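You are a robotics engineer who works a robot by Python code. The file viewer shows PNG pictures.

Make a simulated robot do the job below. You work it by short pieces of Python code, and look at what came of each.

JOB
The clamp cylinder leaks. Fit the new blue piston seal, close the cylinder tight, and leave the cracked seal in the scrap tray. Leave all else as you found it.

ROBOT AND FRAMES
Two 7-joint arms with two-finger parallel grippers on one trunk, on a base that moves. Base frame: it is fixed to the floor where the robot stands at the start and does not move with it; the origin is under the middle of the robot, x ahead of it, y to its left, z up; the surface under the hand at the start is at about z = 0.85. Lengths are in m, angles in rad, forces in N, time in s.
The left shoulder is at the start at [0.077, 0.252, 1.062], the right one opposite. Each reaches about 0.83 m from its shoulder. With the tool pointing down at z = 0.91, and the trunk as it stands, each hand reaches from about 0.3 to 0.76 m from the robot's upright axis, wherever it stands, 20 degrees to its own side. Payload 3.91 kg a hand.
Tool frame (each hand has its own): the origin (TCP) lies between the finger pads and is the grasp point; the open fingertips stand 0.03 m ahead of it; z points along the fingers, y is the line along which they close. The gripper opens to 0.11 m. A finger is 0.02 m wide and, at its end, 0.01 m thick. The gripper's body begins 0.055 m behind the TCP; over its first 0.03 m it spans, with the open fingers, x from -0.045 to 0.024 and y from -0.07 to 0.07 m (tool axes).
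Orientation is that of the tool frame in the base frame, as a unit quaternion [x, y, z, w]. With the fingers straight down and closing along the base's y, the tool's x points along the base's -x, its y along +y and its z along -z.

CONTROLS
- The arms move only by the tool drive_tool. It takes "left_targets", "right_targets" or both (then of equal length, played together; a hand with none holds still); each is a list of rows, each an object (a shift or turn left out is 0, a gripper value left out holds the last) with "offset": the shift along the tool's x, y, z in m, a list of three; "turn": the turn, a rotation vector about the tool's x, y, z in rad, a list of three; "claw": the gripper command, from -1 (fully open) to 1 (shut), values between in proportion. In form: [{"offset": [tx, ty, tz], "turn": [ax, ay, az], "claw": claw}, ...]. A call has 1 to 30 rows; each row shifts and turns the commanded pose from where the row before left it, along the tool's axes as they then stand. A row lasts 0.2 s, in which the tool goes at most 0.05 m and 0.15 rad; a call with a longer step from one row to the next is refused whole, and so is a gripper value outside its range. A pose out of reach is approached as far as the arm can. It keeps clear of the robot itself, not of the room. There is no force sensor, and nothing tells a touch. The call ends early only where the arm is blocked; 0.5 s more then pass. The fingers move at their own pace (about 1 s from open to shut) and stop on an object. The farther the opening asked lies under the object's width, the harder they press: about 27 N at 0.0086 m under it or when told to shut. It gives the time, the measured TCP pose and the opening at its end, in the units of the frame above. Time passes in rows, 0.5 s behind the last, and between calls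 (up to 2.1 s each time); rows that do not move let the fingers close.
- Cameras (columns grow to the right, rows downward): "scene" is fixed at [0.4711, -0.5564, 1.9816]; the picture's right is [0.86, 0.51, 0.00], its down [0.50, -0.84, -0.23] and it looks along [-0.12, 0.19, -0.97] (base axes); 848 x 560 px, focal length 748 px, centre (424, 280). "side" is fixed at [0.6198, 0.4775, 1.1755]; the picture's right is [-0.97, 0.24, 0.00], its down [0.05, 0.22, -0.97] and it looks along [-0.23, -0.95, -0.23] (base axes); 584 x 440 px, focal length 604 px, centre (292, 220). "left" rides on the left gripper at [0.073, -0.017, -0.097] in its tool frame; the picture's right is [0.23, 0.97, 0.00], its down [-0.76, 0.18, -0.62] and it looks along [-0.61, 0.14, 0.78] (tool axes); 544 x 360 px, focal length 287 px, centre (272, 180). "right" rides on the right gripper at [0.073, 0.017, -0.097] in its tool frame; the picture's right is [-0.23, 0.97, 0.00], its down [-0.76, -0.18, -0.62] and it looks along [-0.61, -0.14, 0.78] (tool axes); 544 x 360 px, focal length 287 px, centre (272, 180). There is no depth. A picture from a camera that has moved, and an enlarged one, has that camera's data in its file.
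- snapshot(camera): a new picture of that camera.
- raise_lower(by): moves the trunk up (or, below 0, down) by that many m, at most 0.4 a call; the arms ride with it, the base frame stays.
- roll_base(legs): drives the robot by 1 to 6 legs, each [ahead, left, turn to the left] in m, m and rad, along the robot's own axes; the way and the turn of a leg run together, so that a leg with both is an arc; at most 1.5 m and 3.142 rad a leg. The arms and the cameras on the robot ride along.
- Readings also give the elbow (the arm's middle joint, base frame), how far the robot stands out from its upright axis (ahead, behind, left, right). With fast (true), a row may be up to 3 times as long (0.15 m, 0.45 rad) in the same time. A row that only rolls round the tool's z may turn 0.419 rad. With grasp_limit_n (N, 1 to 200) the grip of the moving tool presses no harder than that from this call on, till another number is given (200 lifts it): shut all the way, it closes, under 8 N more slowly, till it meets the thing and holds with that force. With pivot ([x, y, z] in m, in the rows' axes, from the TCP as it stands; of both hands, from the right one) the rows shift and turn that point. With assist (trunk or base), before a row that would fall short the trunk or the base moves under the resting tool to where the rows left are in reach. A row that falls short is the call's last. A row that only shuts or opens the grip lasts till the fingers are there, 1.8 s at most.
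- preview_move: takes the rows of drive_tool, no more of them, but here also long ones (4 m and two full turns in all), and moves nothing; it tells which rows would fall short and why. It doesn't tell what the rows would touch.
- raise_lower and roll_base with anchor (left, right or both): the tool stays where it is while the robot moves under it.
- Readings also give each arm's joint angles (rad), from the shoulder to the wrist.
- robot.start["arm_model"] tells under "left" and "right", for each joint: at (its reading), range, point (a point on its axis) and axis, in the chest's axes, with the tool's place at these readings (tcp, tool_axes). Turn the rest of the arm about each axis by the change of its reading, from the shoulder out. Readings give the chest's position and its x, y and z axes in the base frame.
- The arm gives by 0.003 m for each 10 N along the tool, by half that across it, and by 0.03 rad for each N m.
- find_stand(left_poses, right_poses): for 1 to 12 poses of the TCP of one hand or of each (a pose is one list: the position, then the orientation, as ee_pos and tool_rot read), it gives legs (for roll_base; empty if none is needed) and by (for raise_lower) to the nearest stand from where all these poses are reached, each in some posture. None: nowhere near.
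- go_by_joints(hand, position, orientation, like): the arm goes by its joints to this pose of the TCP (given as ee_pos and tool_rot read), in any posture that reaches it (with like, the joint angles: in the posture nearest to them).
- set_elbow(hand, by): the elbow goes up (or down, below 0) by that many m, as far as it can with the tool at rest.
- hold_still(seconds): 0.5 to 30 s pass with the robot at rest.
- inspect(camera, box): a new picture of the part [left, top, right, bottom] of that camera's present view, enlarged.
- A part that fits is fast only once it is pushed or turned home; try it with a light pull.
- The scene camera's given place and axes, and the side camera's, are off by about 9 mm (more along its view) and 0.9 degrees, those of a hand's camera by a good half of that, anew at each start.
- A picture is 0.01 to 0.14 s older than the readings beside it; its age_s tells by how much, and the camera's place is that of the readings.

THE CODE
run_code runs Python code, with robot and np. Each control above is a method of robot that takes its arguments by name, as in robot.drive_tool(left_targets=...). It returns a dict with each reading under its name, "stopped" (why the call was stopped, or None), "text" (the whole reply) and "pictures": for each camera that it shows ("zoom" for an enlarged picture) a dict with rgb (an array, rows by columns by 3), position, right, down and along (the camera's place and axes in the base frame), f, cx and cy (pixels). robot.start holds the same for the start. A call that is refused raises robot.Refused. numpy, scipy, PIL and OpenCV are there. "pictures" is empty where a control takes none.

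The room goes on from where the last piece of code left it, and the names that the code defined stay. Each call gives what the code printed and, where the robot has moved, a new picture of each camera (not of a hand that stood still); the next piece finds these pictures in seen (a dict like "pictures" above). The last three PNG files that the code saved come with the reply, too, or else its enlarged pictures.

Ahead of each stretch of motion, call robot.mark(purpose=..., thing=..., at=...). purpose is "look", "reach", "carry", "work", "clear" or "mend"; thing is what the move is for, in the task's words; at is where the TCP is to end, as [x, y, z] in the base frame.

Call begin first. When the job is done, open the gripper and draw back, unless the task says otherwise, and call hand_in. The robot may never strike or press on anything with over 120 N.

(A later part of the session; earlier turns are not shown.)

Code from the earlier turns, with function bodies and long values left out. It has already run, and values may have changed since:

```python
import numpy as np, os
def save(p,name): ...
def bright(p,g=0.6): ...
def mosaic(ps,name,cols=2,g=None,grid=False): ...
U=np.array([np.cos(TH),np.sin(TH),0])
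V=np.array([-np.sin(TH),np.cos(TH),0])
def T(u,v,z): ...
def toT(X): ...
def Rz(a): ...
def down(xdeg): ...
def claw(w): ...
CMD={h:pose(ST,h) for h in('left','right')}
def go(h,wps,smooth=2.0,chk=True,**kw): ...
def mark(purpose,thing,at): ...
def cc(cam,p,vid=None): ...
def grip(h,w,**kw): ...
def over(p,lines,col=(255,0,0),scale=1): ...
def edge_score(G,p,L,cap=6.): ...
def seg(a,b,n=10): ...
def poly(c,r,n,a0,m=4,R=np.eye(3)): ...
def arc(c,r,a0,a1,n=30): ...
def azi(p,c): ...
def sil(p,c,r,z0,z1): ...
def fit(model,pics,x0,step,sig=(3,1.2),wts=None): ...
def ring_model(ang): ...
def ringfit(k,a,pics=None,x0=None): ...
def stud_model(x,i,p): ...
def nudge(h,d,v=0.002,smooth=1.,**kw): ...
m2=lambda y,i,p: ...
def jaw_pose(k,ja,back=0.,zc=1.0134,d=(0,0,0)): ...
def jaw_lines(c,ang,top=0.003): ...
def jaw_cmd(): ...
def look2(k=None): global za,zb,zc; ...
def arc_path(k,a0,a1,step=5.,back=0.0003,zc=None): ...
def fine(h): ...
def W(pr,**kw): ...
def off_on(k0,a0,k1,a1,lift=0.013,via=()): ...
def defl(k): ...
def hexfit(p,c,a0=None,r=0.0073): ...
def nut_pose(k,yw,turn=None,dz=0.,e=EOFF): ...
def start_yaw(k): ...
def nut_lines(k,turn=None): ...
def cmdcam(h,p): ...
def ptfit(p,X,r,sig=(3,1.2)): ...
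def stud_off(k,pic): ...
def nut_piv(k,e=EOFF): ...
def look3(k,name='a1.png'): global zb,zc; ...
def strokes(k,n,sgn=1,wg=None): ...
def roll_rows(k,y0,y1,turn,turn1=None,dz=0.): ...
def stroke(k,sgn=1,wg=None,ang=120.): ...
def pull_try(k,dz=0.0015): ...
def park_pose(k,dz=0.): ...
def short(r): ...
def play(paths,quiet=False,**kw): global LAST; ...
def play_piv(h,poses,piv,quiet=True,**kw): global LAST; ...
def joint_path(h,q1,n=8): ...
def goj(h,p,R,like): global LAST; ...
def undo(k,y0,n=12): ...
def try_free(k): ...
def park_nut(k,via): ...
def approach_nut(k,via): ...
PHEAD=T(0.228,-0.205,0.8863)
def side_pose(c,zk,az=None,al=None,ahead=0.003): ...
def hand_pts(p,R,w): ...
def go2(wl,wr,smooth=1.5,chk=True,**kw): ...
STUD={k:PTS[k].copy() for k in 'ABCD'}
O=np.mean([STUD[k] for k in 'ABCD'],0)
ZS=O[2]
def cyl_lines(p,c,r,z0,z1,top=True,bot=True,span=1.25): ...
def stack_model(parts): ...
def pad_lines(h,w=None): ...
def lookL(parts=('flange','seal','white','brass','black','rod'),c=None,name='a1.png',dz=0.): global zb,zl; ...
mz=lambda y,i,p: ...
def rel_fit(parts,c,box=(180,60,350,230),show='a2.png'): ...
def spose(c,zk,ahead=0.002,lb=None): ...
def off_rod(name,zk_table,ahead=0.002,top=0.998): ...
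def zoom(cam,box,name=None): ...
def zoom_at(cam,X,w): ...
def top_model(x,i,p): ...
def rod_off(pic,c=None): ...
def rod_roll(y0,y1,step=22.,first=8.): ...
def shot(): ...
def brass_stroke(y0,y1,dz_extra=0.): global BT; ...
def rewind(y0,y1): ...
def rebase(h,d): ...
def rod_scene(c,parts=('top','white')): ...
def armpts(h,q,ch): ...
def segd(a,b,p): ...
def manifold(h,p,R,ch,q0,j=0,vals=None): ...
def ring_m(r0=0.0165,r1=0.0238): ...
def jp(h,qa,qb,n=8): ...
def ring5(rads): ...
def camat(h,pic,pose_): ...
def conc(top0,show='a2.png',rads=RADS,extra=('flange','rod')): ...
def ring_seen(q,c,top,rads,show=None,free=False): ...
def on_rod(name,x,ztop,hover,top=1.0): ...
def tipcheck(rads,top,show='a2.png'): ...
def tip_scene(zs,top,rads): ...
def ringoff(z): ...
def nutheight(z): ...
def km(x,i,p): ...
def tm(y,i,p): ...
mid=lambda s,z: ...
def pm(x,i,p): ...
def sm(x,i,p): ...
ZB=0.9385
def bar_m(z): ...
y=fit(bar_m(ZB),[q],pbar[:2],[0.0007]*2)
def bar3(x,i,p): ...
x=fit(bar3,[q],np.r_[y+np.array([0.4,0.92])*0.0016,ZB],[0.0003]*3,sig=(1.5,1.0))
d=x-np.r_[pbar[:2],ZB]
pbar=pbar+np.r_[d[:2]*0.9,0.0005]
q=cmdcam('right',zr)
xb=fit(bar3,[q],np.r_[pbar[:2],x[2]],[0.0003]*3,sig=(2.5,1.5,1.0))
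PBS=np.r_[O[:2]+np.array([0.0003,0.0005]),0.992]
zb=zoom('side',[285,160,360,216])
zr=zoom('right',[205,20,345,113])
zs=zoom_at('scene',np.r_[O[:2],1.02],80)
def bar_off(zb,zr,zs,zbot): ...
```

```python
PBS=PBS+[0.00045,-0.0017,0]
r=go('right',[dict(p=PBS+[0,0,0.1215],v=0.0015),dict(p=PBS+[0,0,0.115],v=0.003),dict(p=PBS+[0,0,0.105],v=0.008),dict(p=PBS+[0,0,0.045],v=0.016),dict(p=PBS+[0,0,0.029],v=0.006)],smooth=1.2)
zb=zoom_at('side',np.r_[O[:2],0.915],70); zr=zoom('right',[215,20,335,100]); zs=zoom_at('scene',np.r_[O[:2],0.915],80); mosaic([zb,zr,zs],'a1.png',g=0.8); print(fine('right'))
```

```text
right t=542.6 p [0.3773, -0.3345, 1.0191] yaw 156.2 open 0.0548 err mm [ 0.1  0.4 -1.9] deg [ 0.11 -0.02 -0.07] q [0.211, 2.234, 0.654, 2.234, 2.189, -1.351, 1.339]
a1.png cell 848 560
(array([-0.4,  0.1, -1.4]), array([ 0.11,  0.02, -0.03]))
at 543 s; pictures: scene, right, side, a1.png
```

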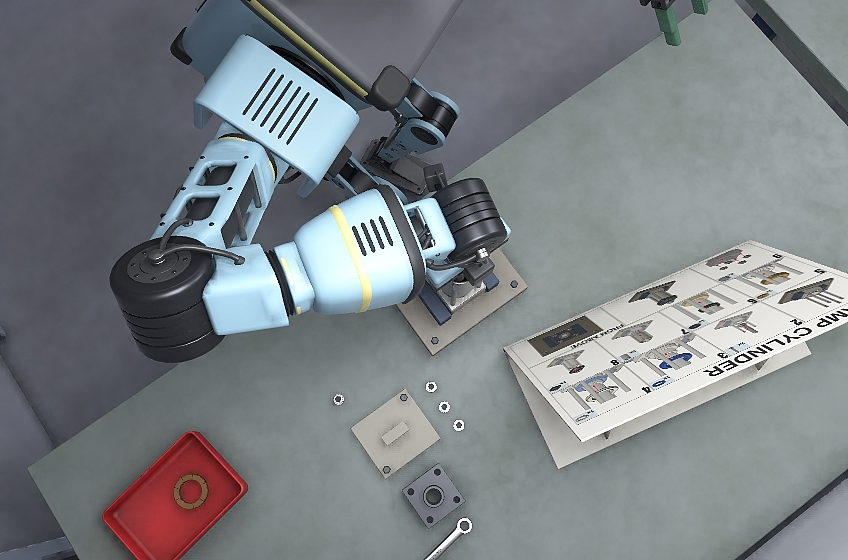

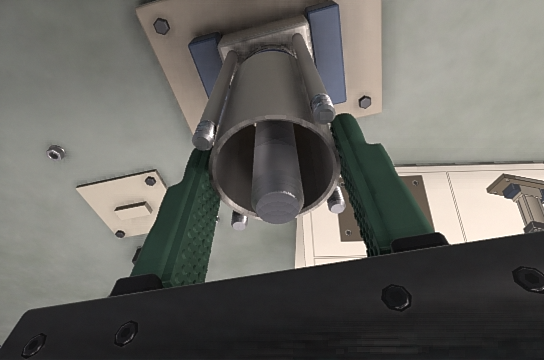

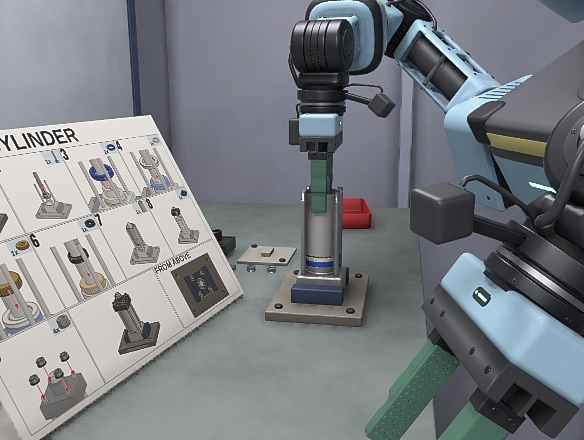

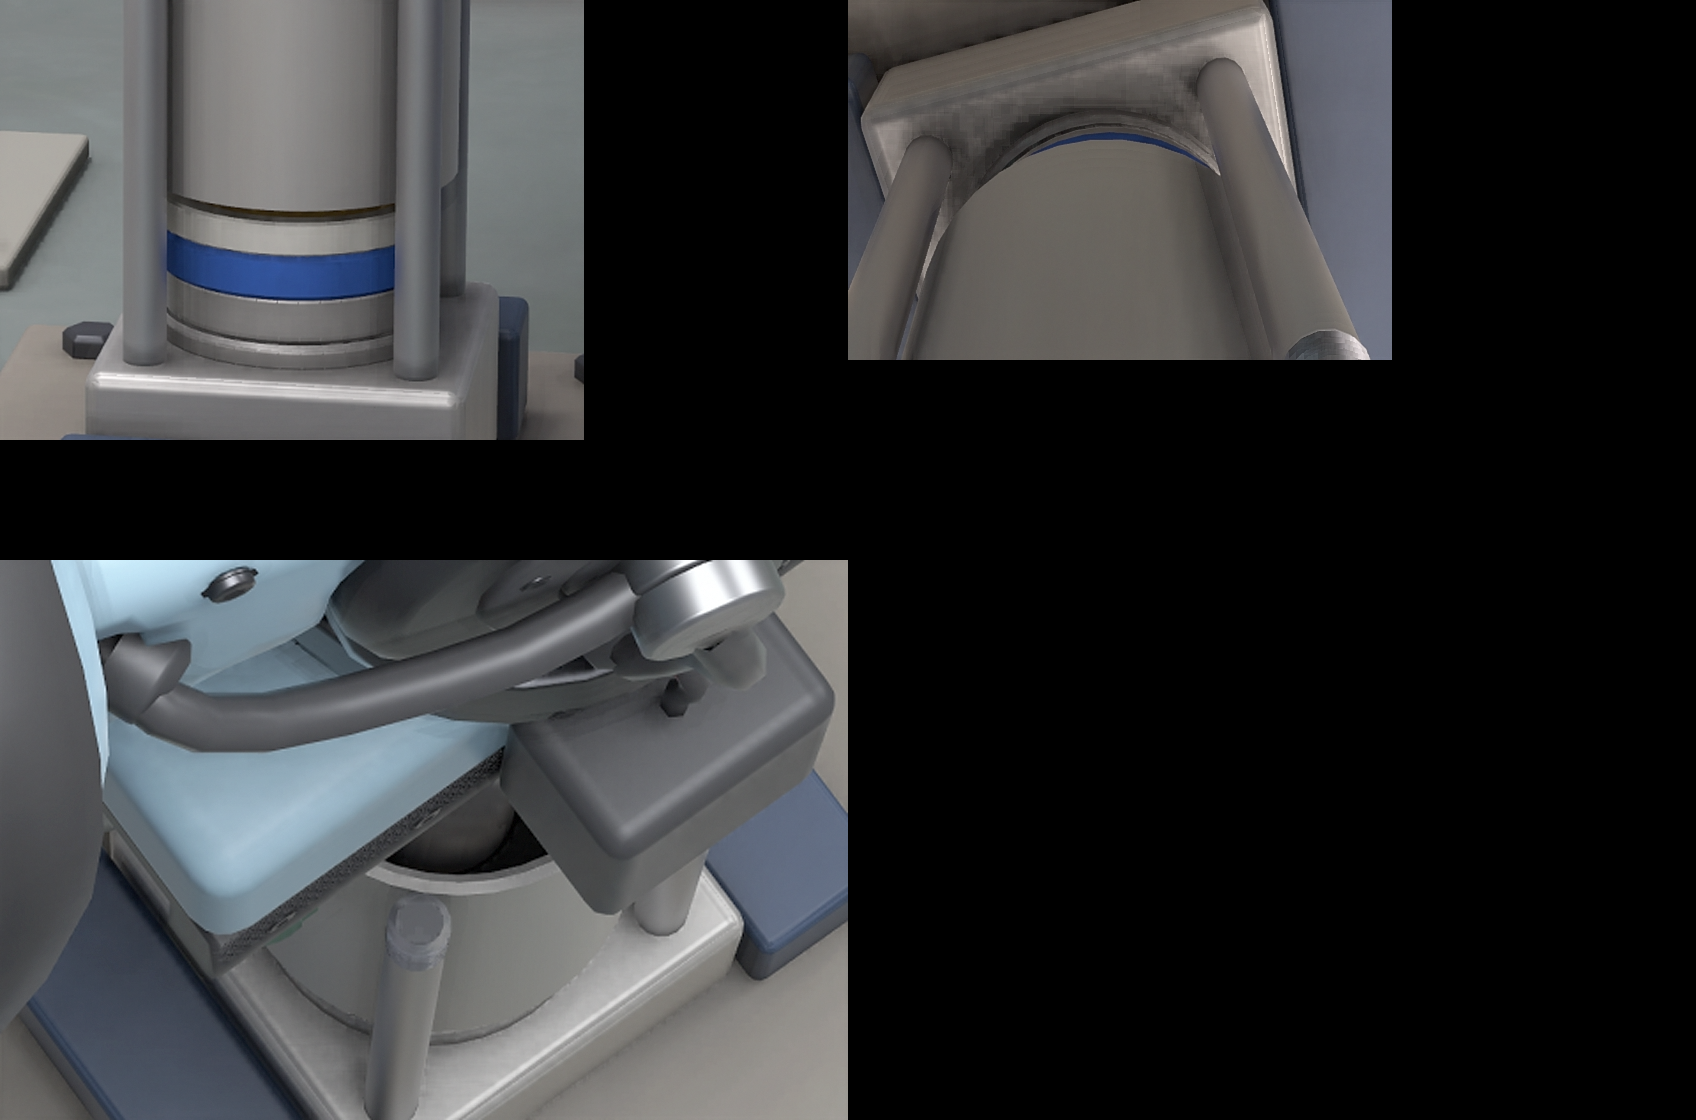

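```python
mark('work','barrel',PBS)
r=go('right',[dict(p=PBS+[0,0,0.022],v=0.002),dict(p=PBS+[0,0,0.014],v=0.002)],smooth=1.,chk=False)
zb=zoom_at('side',np.r_[O[:2],0.915],70); zr=zoom('right',[215,20,335,100]); mosaic([zb,zr],'a1.png',g=0.8); print(fine('right'))
```

```text
right t=544.7 p [0.3758, -0.3346, 1.0048] yaw 156.2 open 0.0548 err mm [-1.4  0.3 -1.2] deg [ 0.11 -0.02 -0.07] q [0.19, 2.232, 0.635, 2.257, 2.155, -1.314, 1.354]
a1.png cell 584 440
(array([-1.4,  0.6, -1.4]), array([ 0.16, -0.02, -0.08]))
at 545 s; pictures: scene, right, side, a1.png
```

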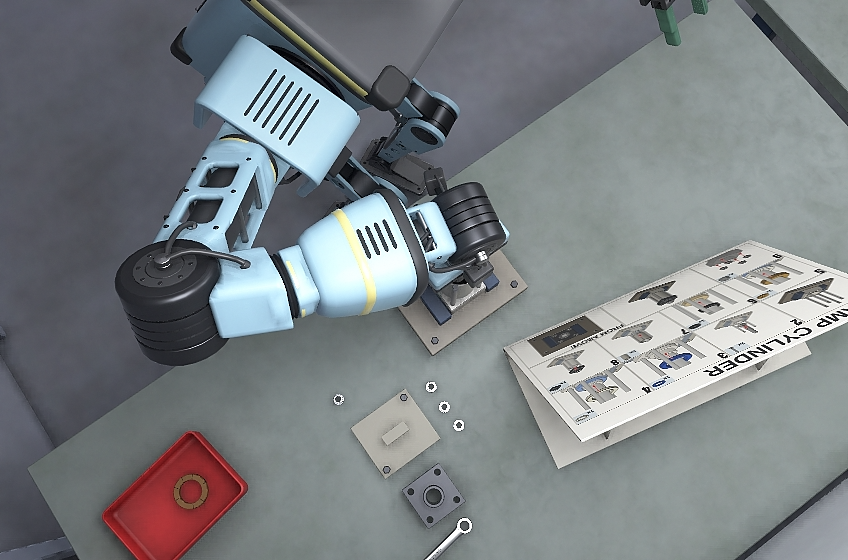

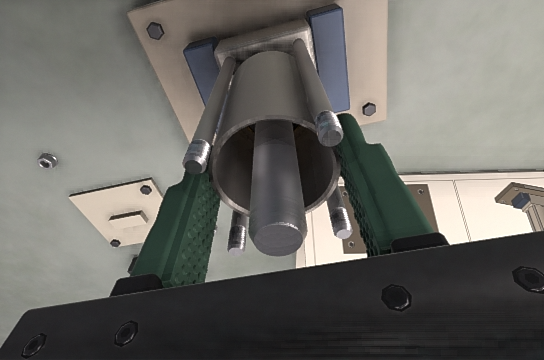

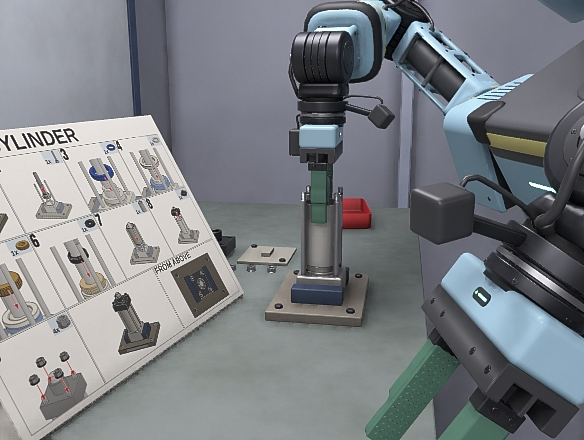

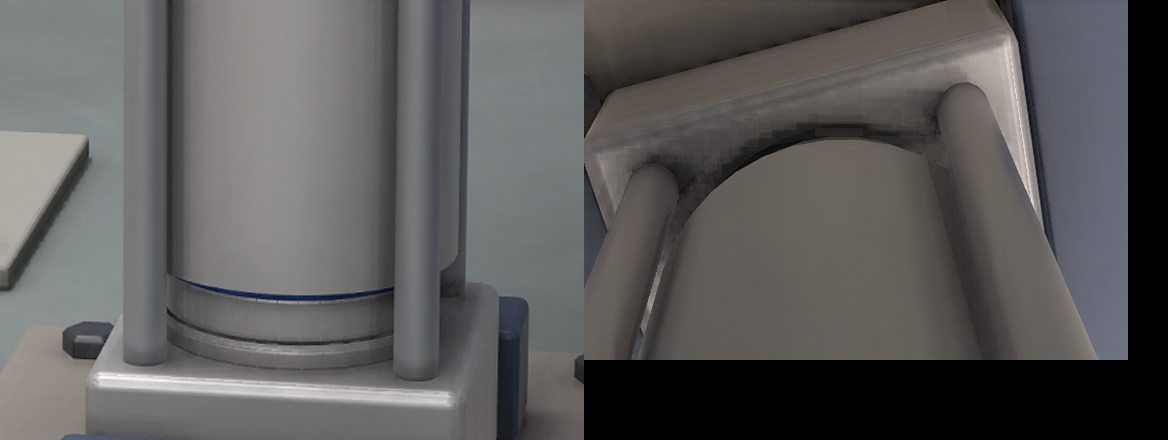

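```python
r=go('right',[dict(p=PBS+[0,0,0.006],v=0.003),dict(p=PBS-[0,0,0.0015],v=0.002)],smooth=1.,chk=False)
zb=zoom_at('side',np.r_[O[:2],0.915],70); zr=zoom('right',[215,20,335,100]); mosaic([zb,zr],'a1.png',g=0.8); print(fine('right'))
```

```text
right t=546.4 p [0.3764, -0.3345, 0.9908] yaw 156.2 open 0.0548 err mm [-0.8  0.4  0.3] deg [ 0.07 -0.25 -0.07] q [0.171, 2.227, 0.616, 2.281, 2.119, -1.279, 1.37]
a1.png cell 584 440
(array([-1.4,  0.4,  0.1]), array([ 0.14, -0.2 , -0.06]))
at 546 s; pictures: scene, right, side, a1.png
```

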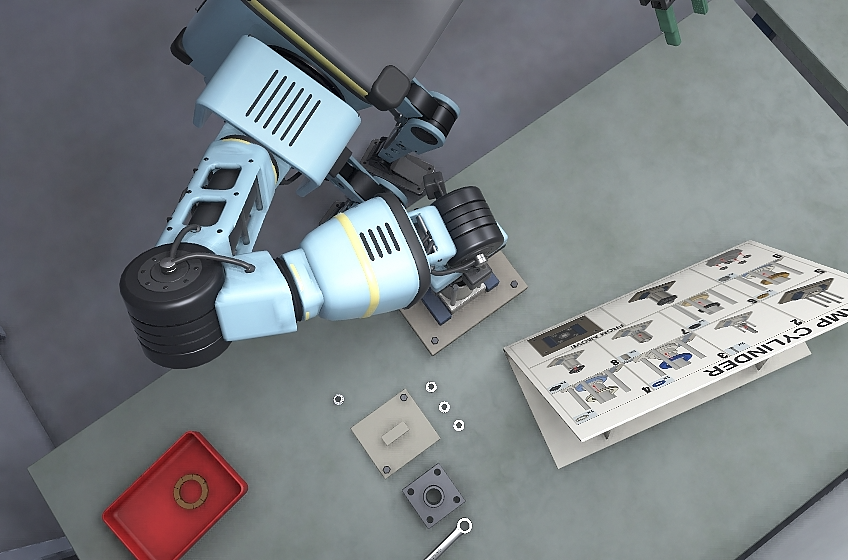

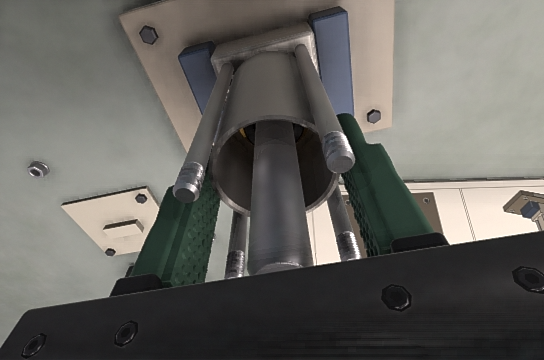

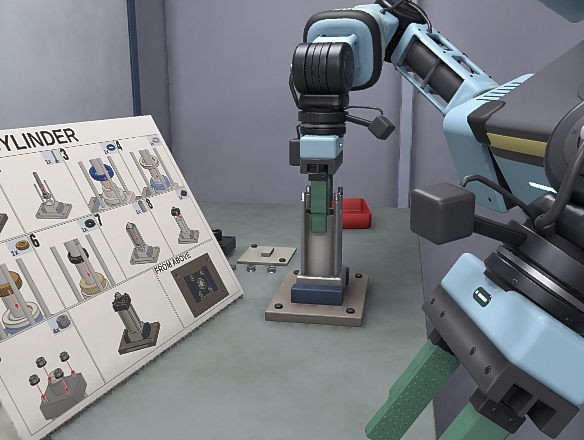

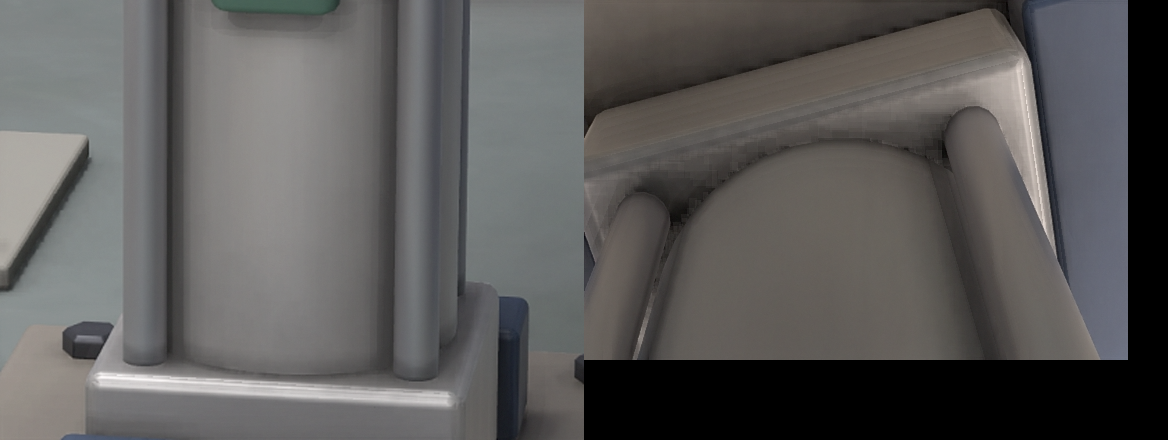

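```python
t=CMD['right'][0]; R=down(156.3)
mark('clear','barrel',t+[0,0,0.09])
r=play({'right':[(t+[0,0,0.001],R,claw(0.068))]},quiet=True)
ph=PHEAD+[0.0006,-0.0004,0.0004]
mark('reach','cylinder head',ph)
r=go('right',[dict(p=t+[0,0,0.035],v=0.018),dict(p=t+[0,0,0.092],v=0.035),dict(p=T(0.06,-0.08,1.08),w=0.075),dict(p=ph+[-0.01,0.005,0.085],w=0.08),dict(p=ph+[0,0,0.045],v=0.03),dict(p=ph+[0,0,0.028],v=0.012)],smooth=1.8)
ZHT=0.8502+0.0215
def head_m(x,i,p,holes='ABCD'):
    Rr=Rz(x[3]); L=[arc(x[:3]+Rr@((STUD[k]-O)*[1,1,0]),0.0045,0,6.283,24) for k in holes]
    return L
zr=zoom('right',[170,60,390,215]); q=cmdcam('right',zr); print(Rz(0.1)); save(over(bright(q,0.6),head_m(np.r_[ph[:2],ZHT,0],0,q),scale=2),'a1.png'); print(fine('right'))
```

```text
right t=550.6 p [0.5014, -0.6135, 0.9121] yaw 156.3 open 0.0798 err mm [-0.9  0.5 -2.6] deg [-0.11  0.02  0.05] q [-0.15, 2.012, 0.473, 1.433, 1.946, -1.346, 0.483]
[[ 0.99500417 -0.09983342  0.        ]
 [ 0.09983342  0.99500417  0.        ]
 [ 0.          0.          1.        ]]
(array([-1.4,  0.4, -2.6]), array([-0.08,  0.09,  0.03]))
at 551 s; pictures: scene, right, side, a1.png
```

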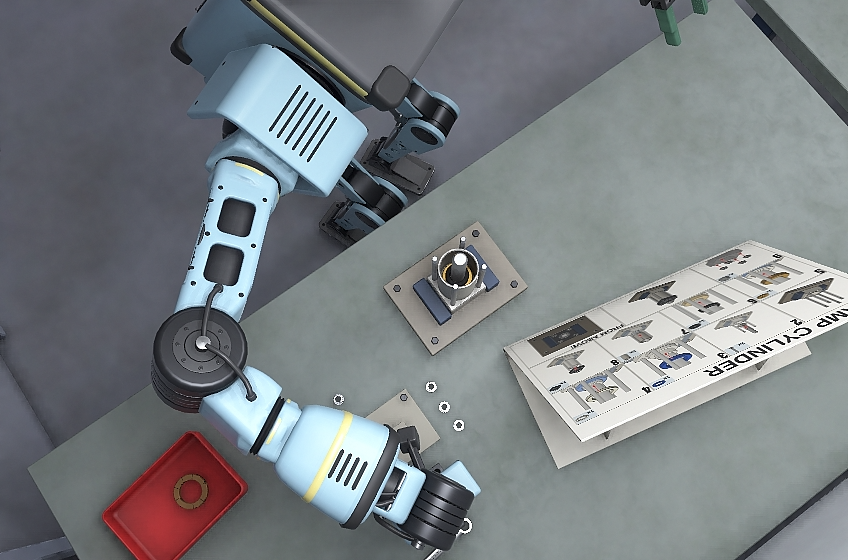

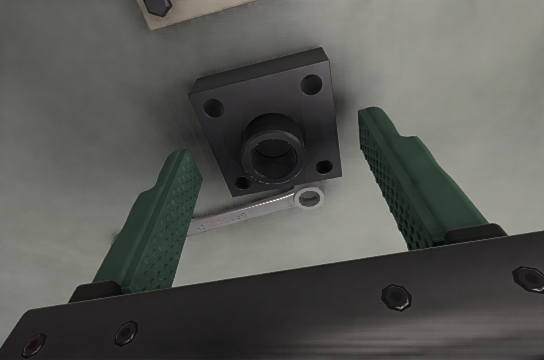

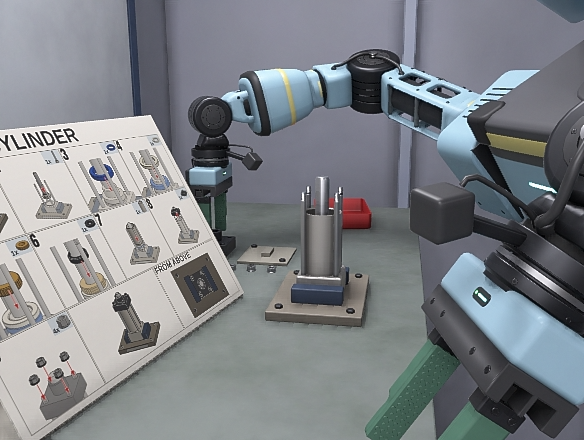

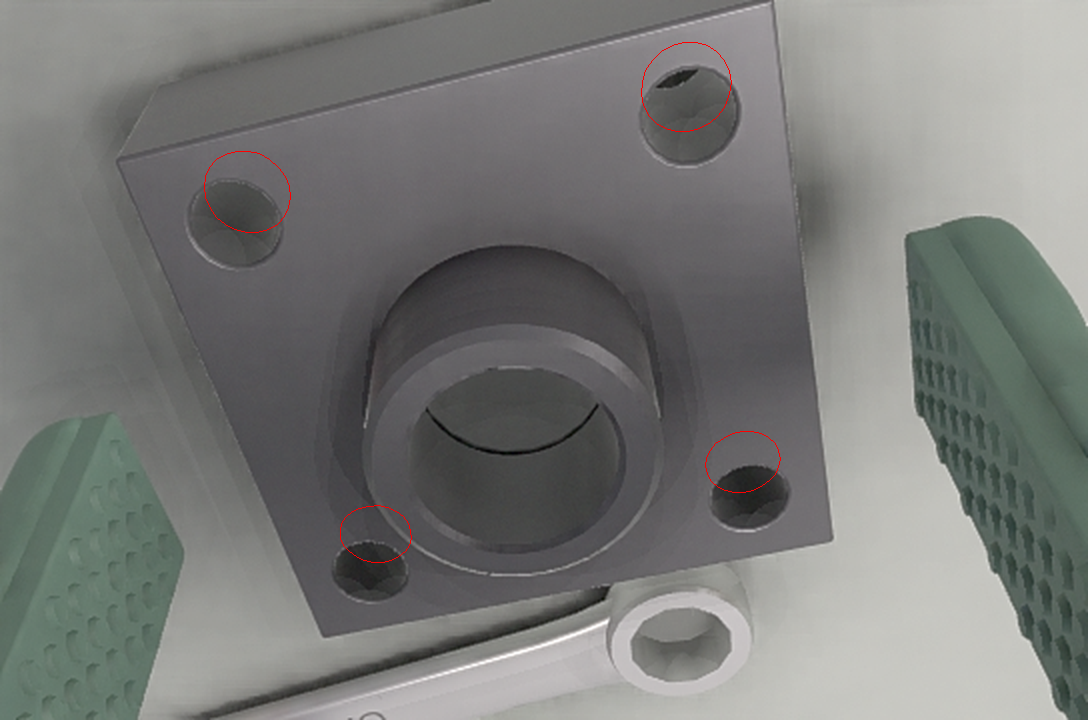

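```python
def head_m(x,i,p,holes='ABCD'):
    Rr=Rz(x[3]); L=[arc(x[:3]+Rr@((STUD[k]-O)*[1,1,0]),0.0047,0,6.283,24) for k in holes]
    cs=[x[:3]+Rr@(a*0.0325*U+b*0.0325*V) for a,b in((-1,-1),(1,-1),(1,1),(-1,1))]
    return L+[seg(cs[j],cs[(j+1)%4]) for j in range(4)]
x=fit(head_m,[q],np.r_[ph[:2]+[0.001,-0.0004],0.8785,0],[0.0005]*3+[0.01],sig=(4,2,1.2)); print(np.round((x[:3]-np.r_[ph[:2],0.876])*1000,2),np.degrees(x[3]))
save(over(bright(q,0.6),head_m(x,0,q),scale=1.5),'a1.png')
assert np.linalg.norm(x[:2]-ph[:2])<0.004 and abs(x[3])<0.03
ph=np.r_[x[:2],0.8863+(x[2]-0.876)*0.8]
r=go('right',[dict(p=ph+[0,0,0.018],w=0.076,v=0.008),dict(p=ph,w=0.074,v=0.008)],smooth=1.2,quiet=True)
r=grip('right',0.05)
zr=zoom('right',[170,60,390,215]); q=cmdcam('right',zr); xh=fit(head_m,[q],np.r_[ph[:2],ph[2]-0.0103,0],[0.0005]*3+[0.01],sig=(4,2,1.2)); print('in hand',np.round((xh[:3]-ph)*1000,2),np.degrees(xh[3]),fine('right')); save(over(bright(q,0.6),head_m(xh,0,q),scale=1.5),'a2.png')
```

```text
[ 0.62 -0.72  1.93] 0.0546574346264603
right t=553.2 p [0.5029, -0.6148, 0.8852] yaw 156.3 open 0.0646 err mm [-0.  -0.1 -2.6] deg [0.02 0.11 0.05] q [-0.215, 2.014, 0.469, 1.428, 1.944, -1.281, 0.48]
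in hand [-1.22  0.54 -8.74] 0.026241932492324434 (array([ 0. ,  0.3, -2.5]), array([ 0.03,  0.14, -0.02]))
at 553 s; pictures: scene, right, side, a1.png, a2.png
```

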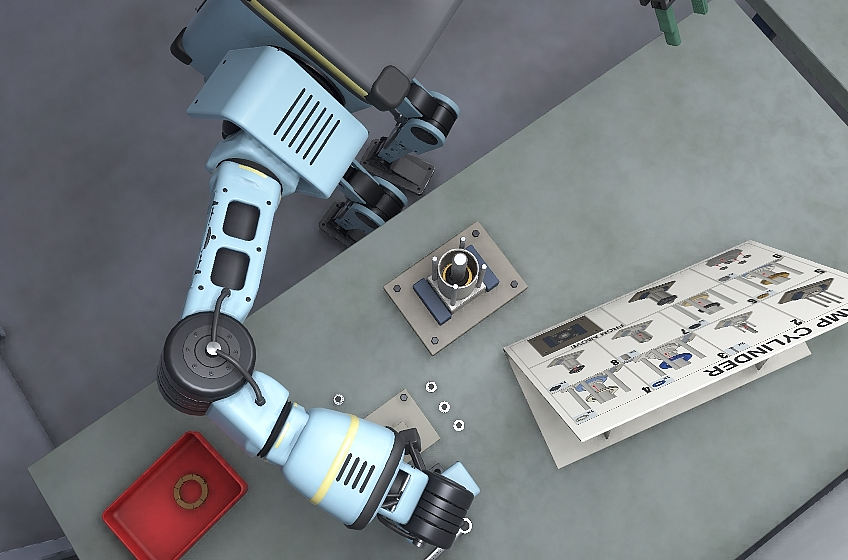

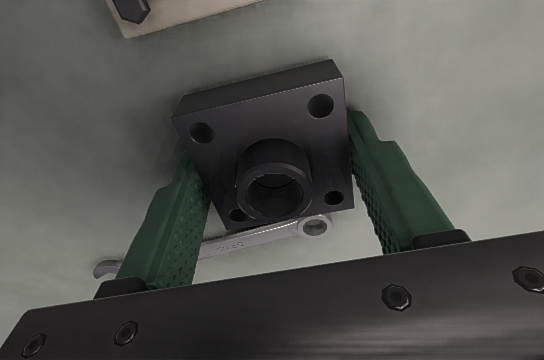

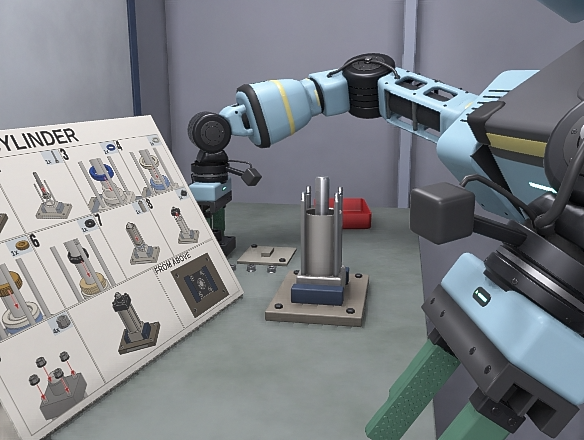

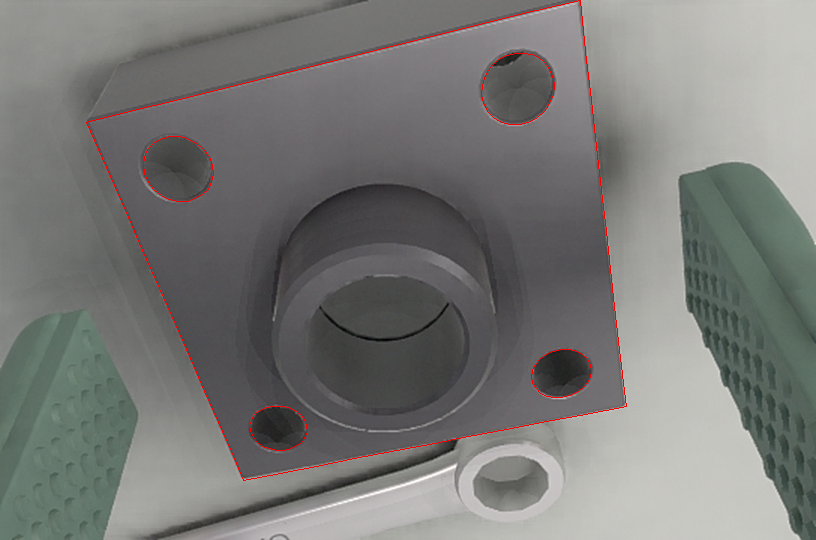

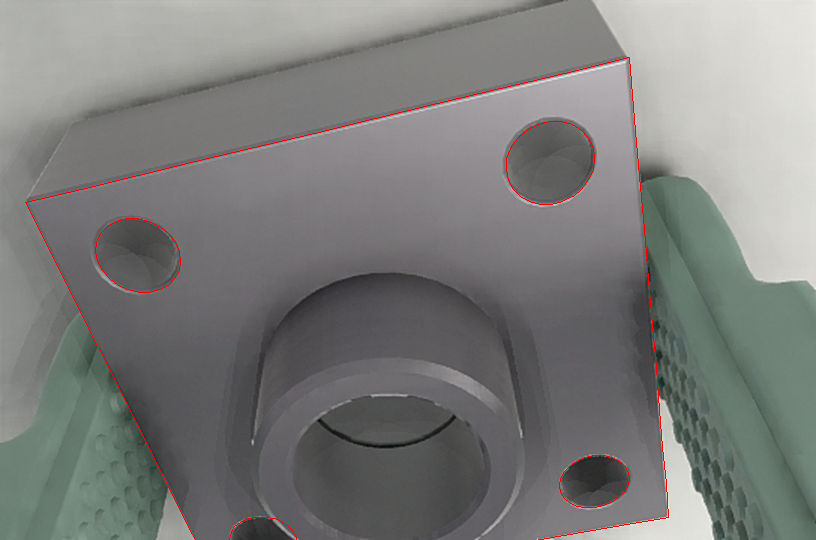

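```python
PHS=np.r_[O[:2]-(xh[:2]-ph[:2])+[0.0009,-0.0007],1.0072+0.0087+0.0015]
mark('carry','cylinder head',PHS)
r=go('right',[dict(p=ph+[0,0,0.015],v=0.01),dict(p=ph+[-0.005,0.005,0.07],v=0.035),dict(p=T(0.13,-0.15,1.05)),dict(p=T(0.055,-0.07,1.095)),dict(p=PHS+[0,-0.004,0.078],v=0.03),dict(p=PHS+[0,0,0.068],v=0.01),dict(p=PHS+[0,0,0.057],v=0.005)],smooth=1.6)
zb=zoom('side',[282,140,364,202]); zr=zoom('right',[170,20,390,166]); zs=zoom_at('scene',np.r_[O[:2],1.04],90); mosaic([zb,zr,zs],'a1.png',g=0.7); print(fine('right'))
```

```text
right t=556.9 p [0.3789, -0.3344, 1.0736] yaw 156.3 open 0.0646 err mm [ 0.4  0.6 -0.8] deg [0.02 0.11 0.05] q [0.284, 2.274, 0.695, 2.128, 2.306, -1.463, 1.274]
a1.png cell 848 560
(array([-0. ,  0.5, -1.1]), array([ 0.02,  0.18, -0.01]))
at 557 s; pictures: scene, right, side, a1.png
```

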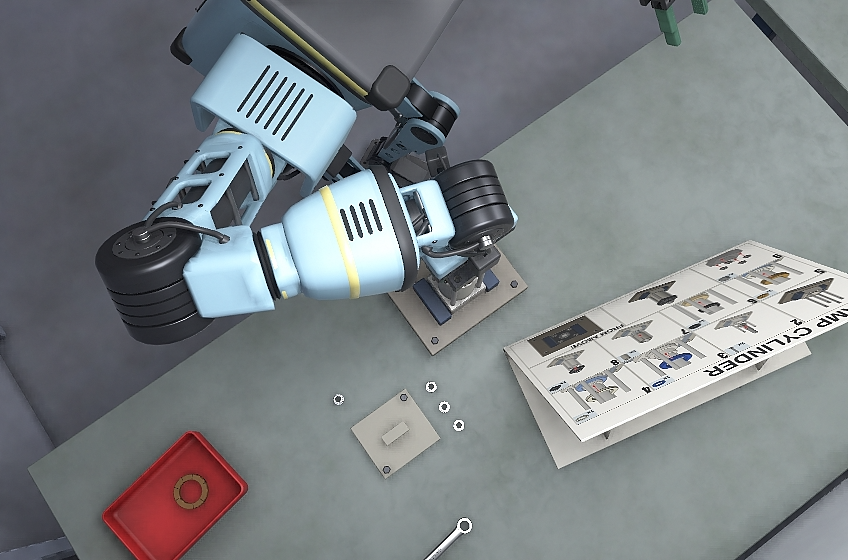

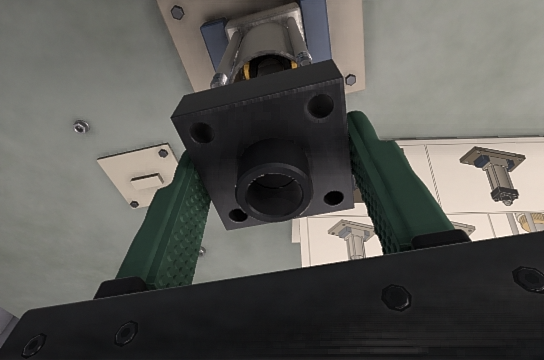

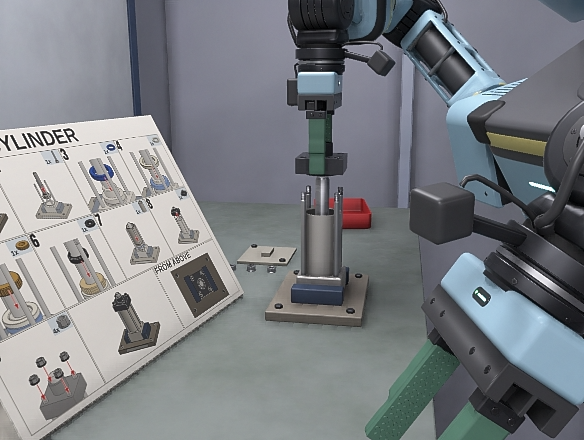

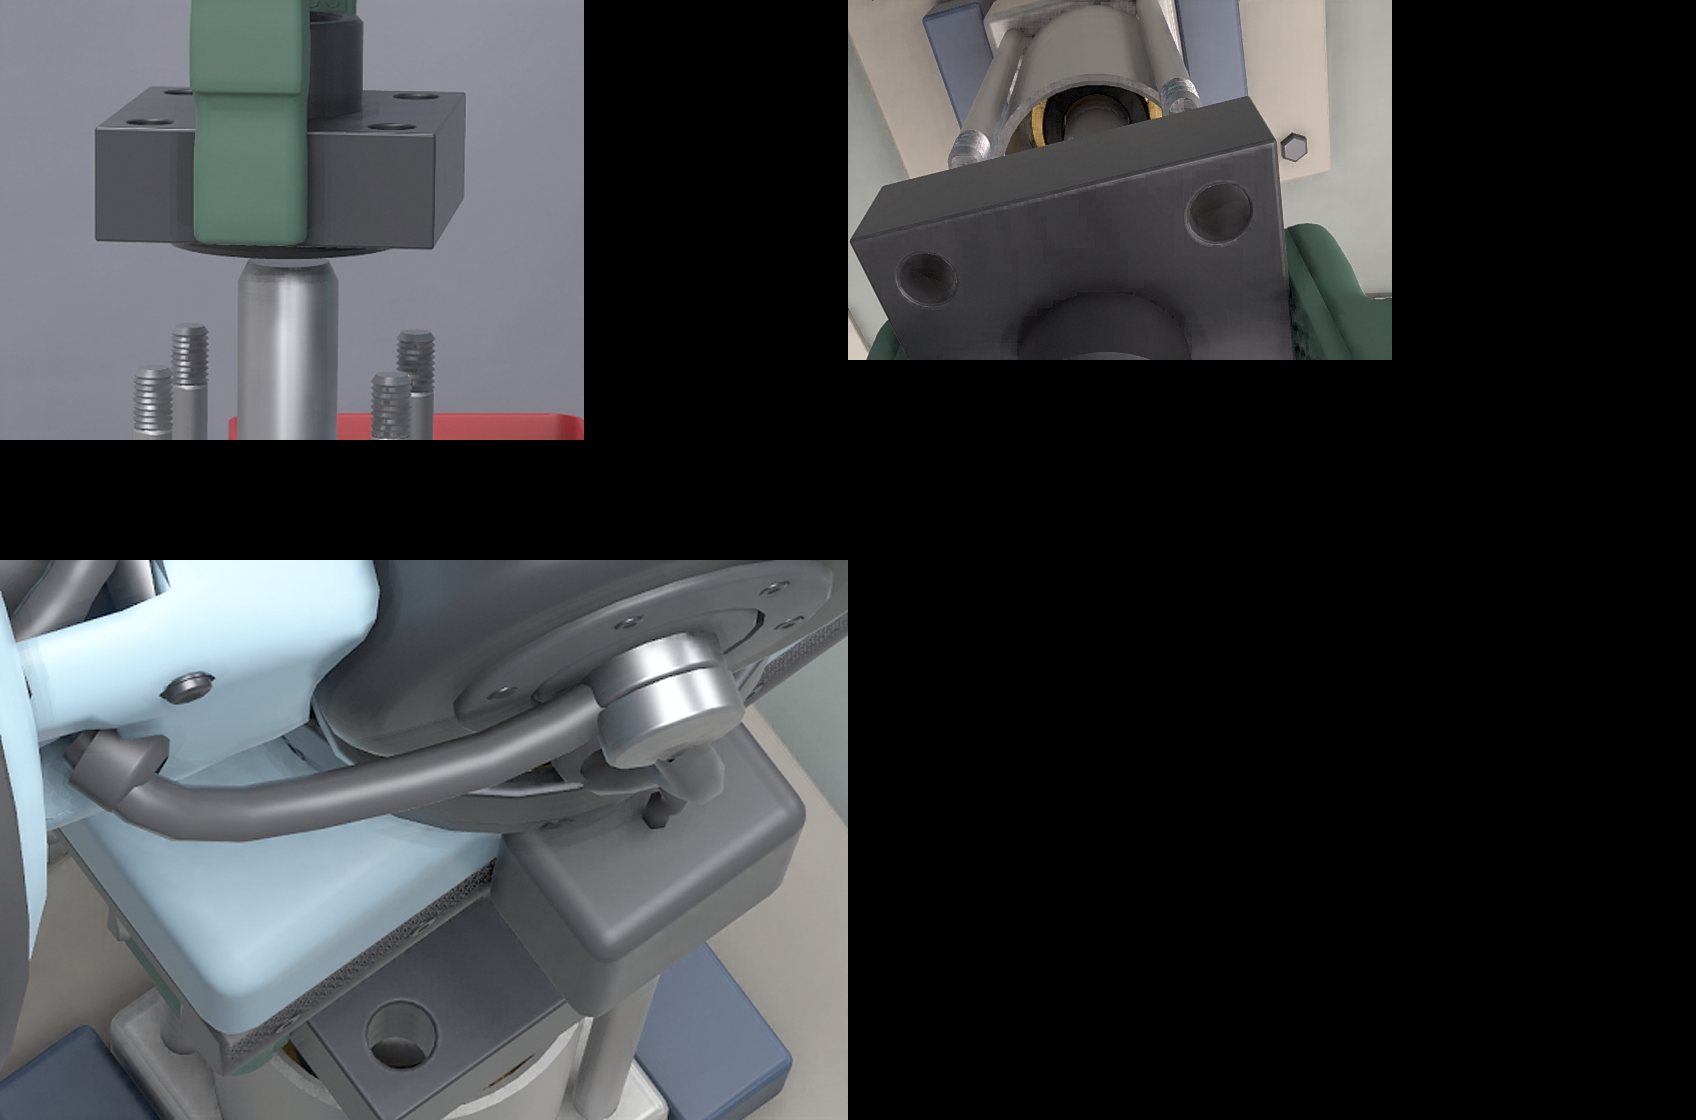

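```python
def head_off(zb,zr,zs,ztop):
    ps=cc('side',zb); pr_=cmdcam('right',zr); pc=cc('scene',zs)
    def hm(x,i,p):
        Rr=Rz(x[3]); C=lambda a,b,dz=0:x[:3]+Rr@(a*0.0325*U+b*0.0325*V)+[0,0,dz]; H=lambda k:arc(x[:3]+Rr@((STUD[k]-O)*[1,1,0]),0.0048,0,6.283,24)
        if i==0: return [seg(C(1,1),C(1,1,-0.022)),seg(C(-1,1),C(-1,1,-0.022)),seg(C(-1,-1),C(-1,-1,-0.022)),seg(C(1,1,-0.022),C(0.5,1,-0.022)),seg(C(-1,1,-0.022),C(-0.5,1,-0.022)),seg(C(1,1),C(1,-1)),H('C'),H('D'),H('A')]
        if i==1: return [H('B'),seg(C(1,-1),C(1,0.4)),seg(C(1,-1),C(0.2,-1))]
        return [H('A'),H('D'),seg(C(-1,-1),C(-1,1)),seg(C(-1,-1,-0.022),C(-1,1,-0.022))]
    x=fit(hm,[ps,pc],np.r_[O[:2],ztop,0],[0.0004]*3+[0.006],sig=(3,1.2))
    xr=fit(lambda y,i,p:hm(y,2,p),[pr_],np.r_[x[:3],0],[0.0004]*3+[0.006],sig=(3,1.2))
    def st(y,i,p):
        L=[]
        for k in 'AD':
            c=np.r_[STUD[k][:2]+y,ZS]; L+=sil(p,c,0.0038,ZS-0.07,ZS-0.014)
        return L+[arc(np.r_[O[:2]+y,0.9853],0.028,azi(p,O)-0.6,azi(p,O)+0.6)]
    yr=fit(st,[pr_],[0.0005,-0.0008],[0.0004]*2)
    print('fixed cams',np.round((x[:2]-O[:2])*1000,2),'top %.4f yaw %.2f'%(x[2],np.degrees(x[3])),' hand cam',np.round((xr[:2]-O[:2]-yr)*1000,2),'top %.4f yaw %.2f'%(xr[2],np.degrees(xr[3])),'studs',np.round(yr*1000,2))
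    mosaic([over(ps,hm(x,0,ps)),over(bright(pr_,0.7),hm(xr,2,pr_)+st(yr,2,pr_)),over(pc,hm(x,1,pc))],'a1.png'); return x
x=head_off(zb,zr,zs,1.0645)
```

```text
fixed cams [ 1.02 -0.01] top 1.0652 yaw 0.15  hand cam [-3.19  0.42] top 1.0673 yaw 0.03 studs [ 3.65 -0.91]
a1.png cell 848 560
at 557 s; pictures: a1.png
```

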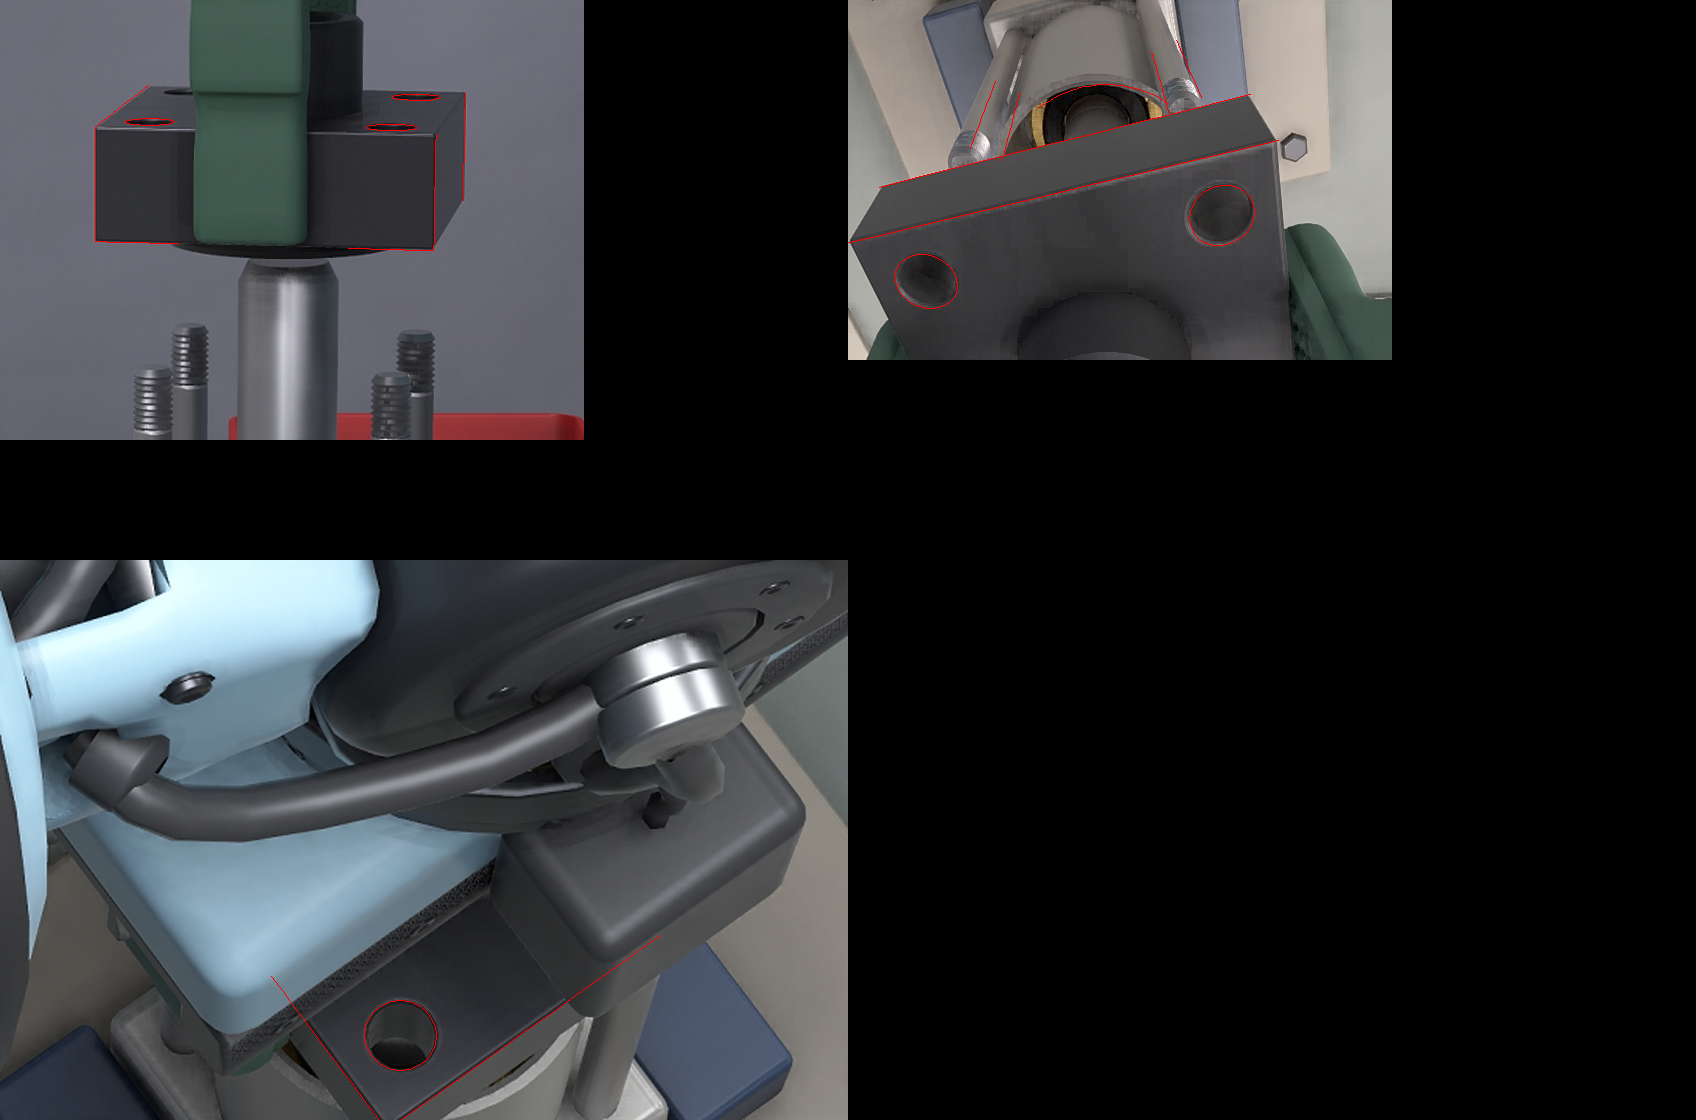

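```python
t=CMD['right'][0]; PHS=np.r_[t[:2]+[-0.0010,0.0],t[2]-(x[2]-1.0072)]
r=go('right',[dict(p=PHS+[0,0,0.0555],v=0.0015),dict(p=PHS+[0,0,0.048],v=0.003),dict(p=PHS+[0,0,0.0342],v=0.005)],smooth=1.,chk=False)
zb=zoom('side',[282,150,364,212]); zr=zoom('right',[170,20,390,166]); zs=zoom_at('scene',np.r_[O[:2],1.02],90); x=head_off(zb,zr,zs,1.0414); print(fine('right'))
```

```text
right t=559.0 p [0.3783, -0.3355, 1.0503] yaw 156.3 open 0.0646 err mm [ 0.8 -0.5 -0.3] deg [-0.11  0.02  0.05] q [0.253, 2.255, 0.682, 2.18, 2.255, -1.415, 1.307]
fixed cams [-0.26  0.9 ] top 1.0414 yaw 0.15  hand cam [-0.91  0.4 ] top 1.0423 yaw -0.05 studs [ 0.53 -1.58]
a1.png cell 848 560
(array([ 0. ,  0.5, -0.2]), array([-0.05,  0.09,  0.01]))
at 559 s; pictures: scene, right, side, a1.png
```

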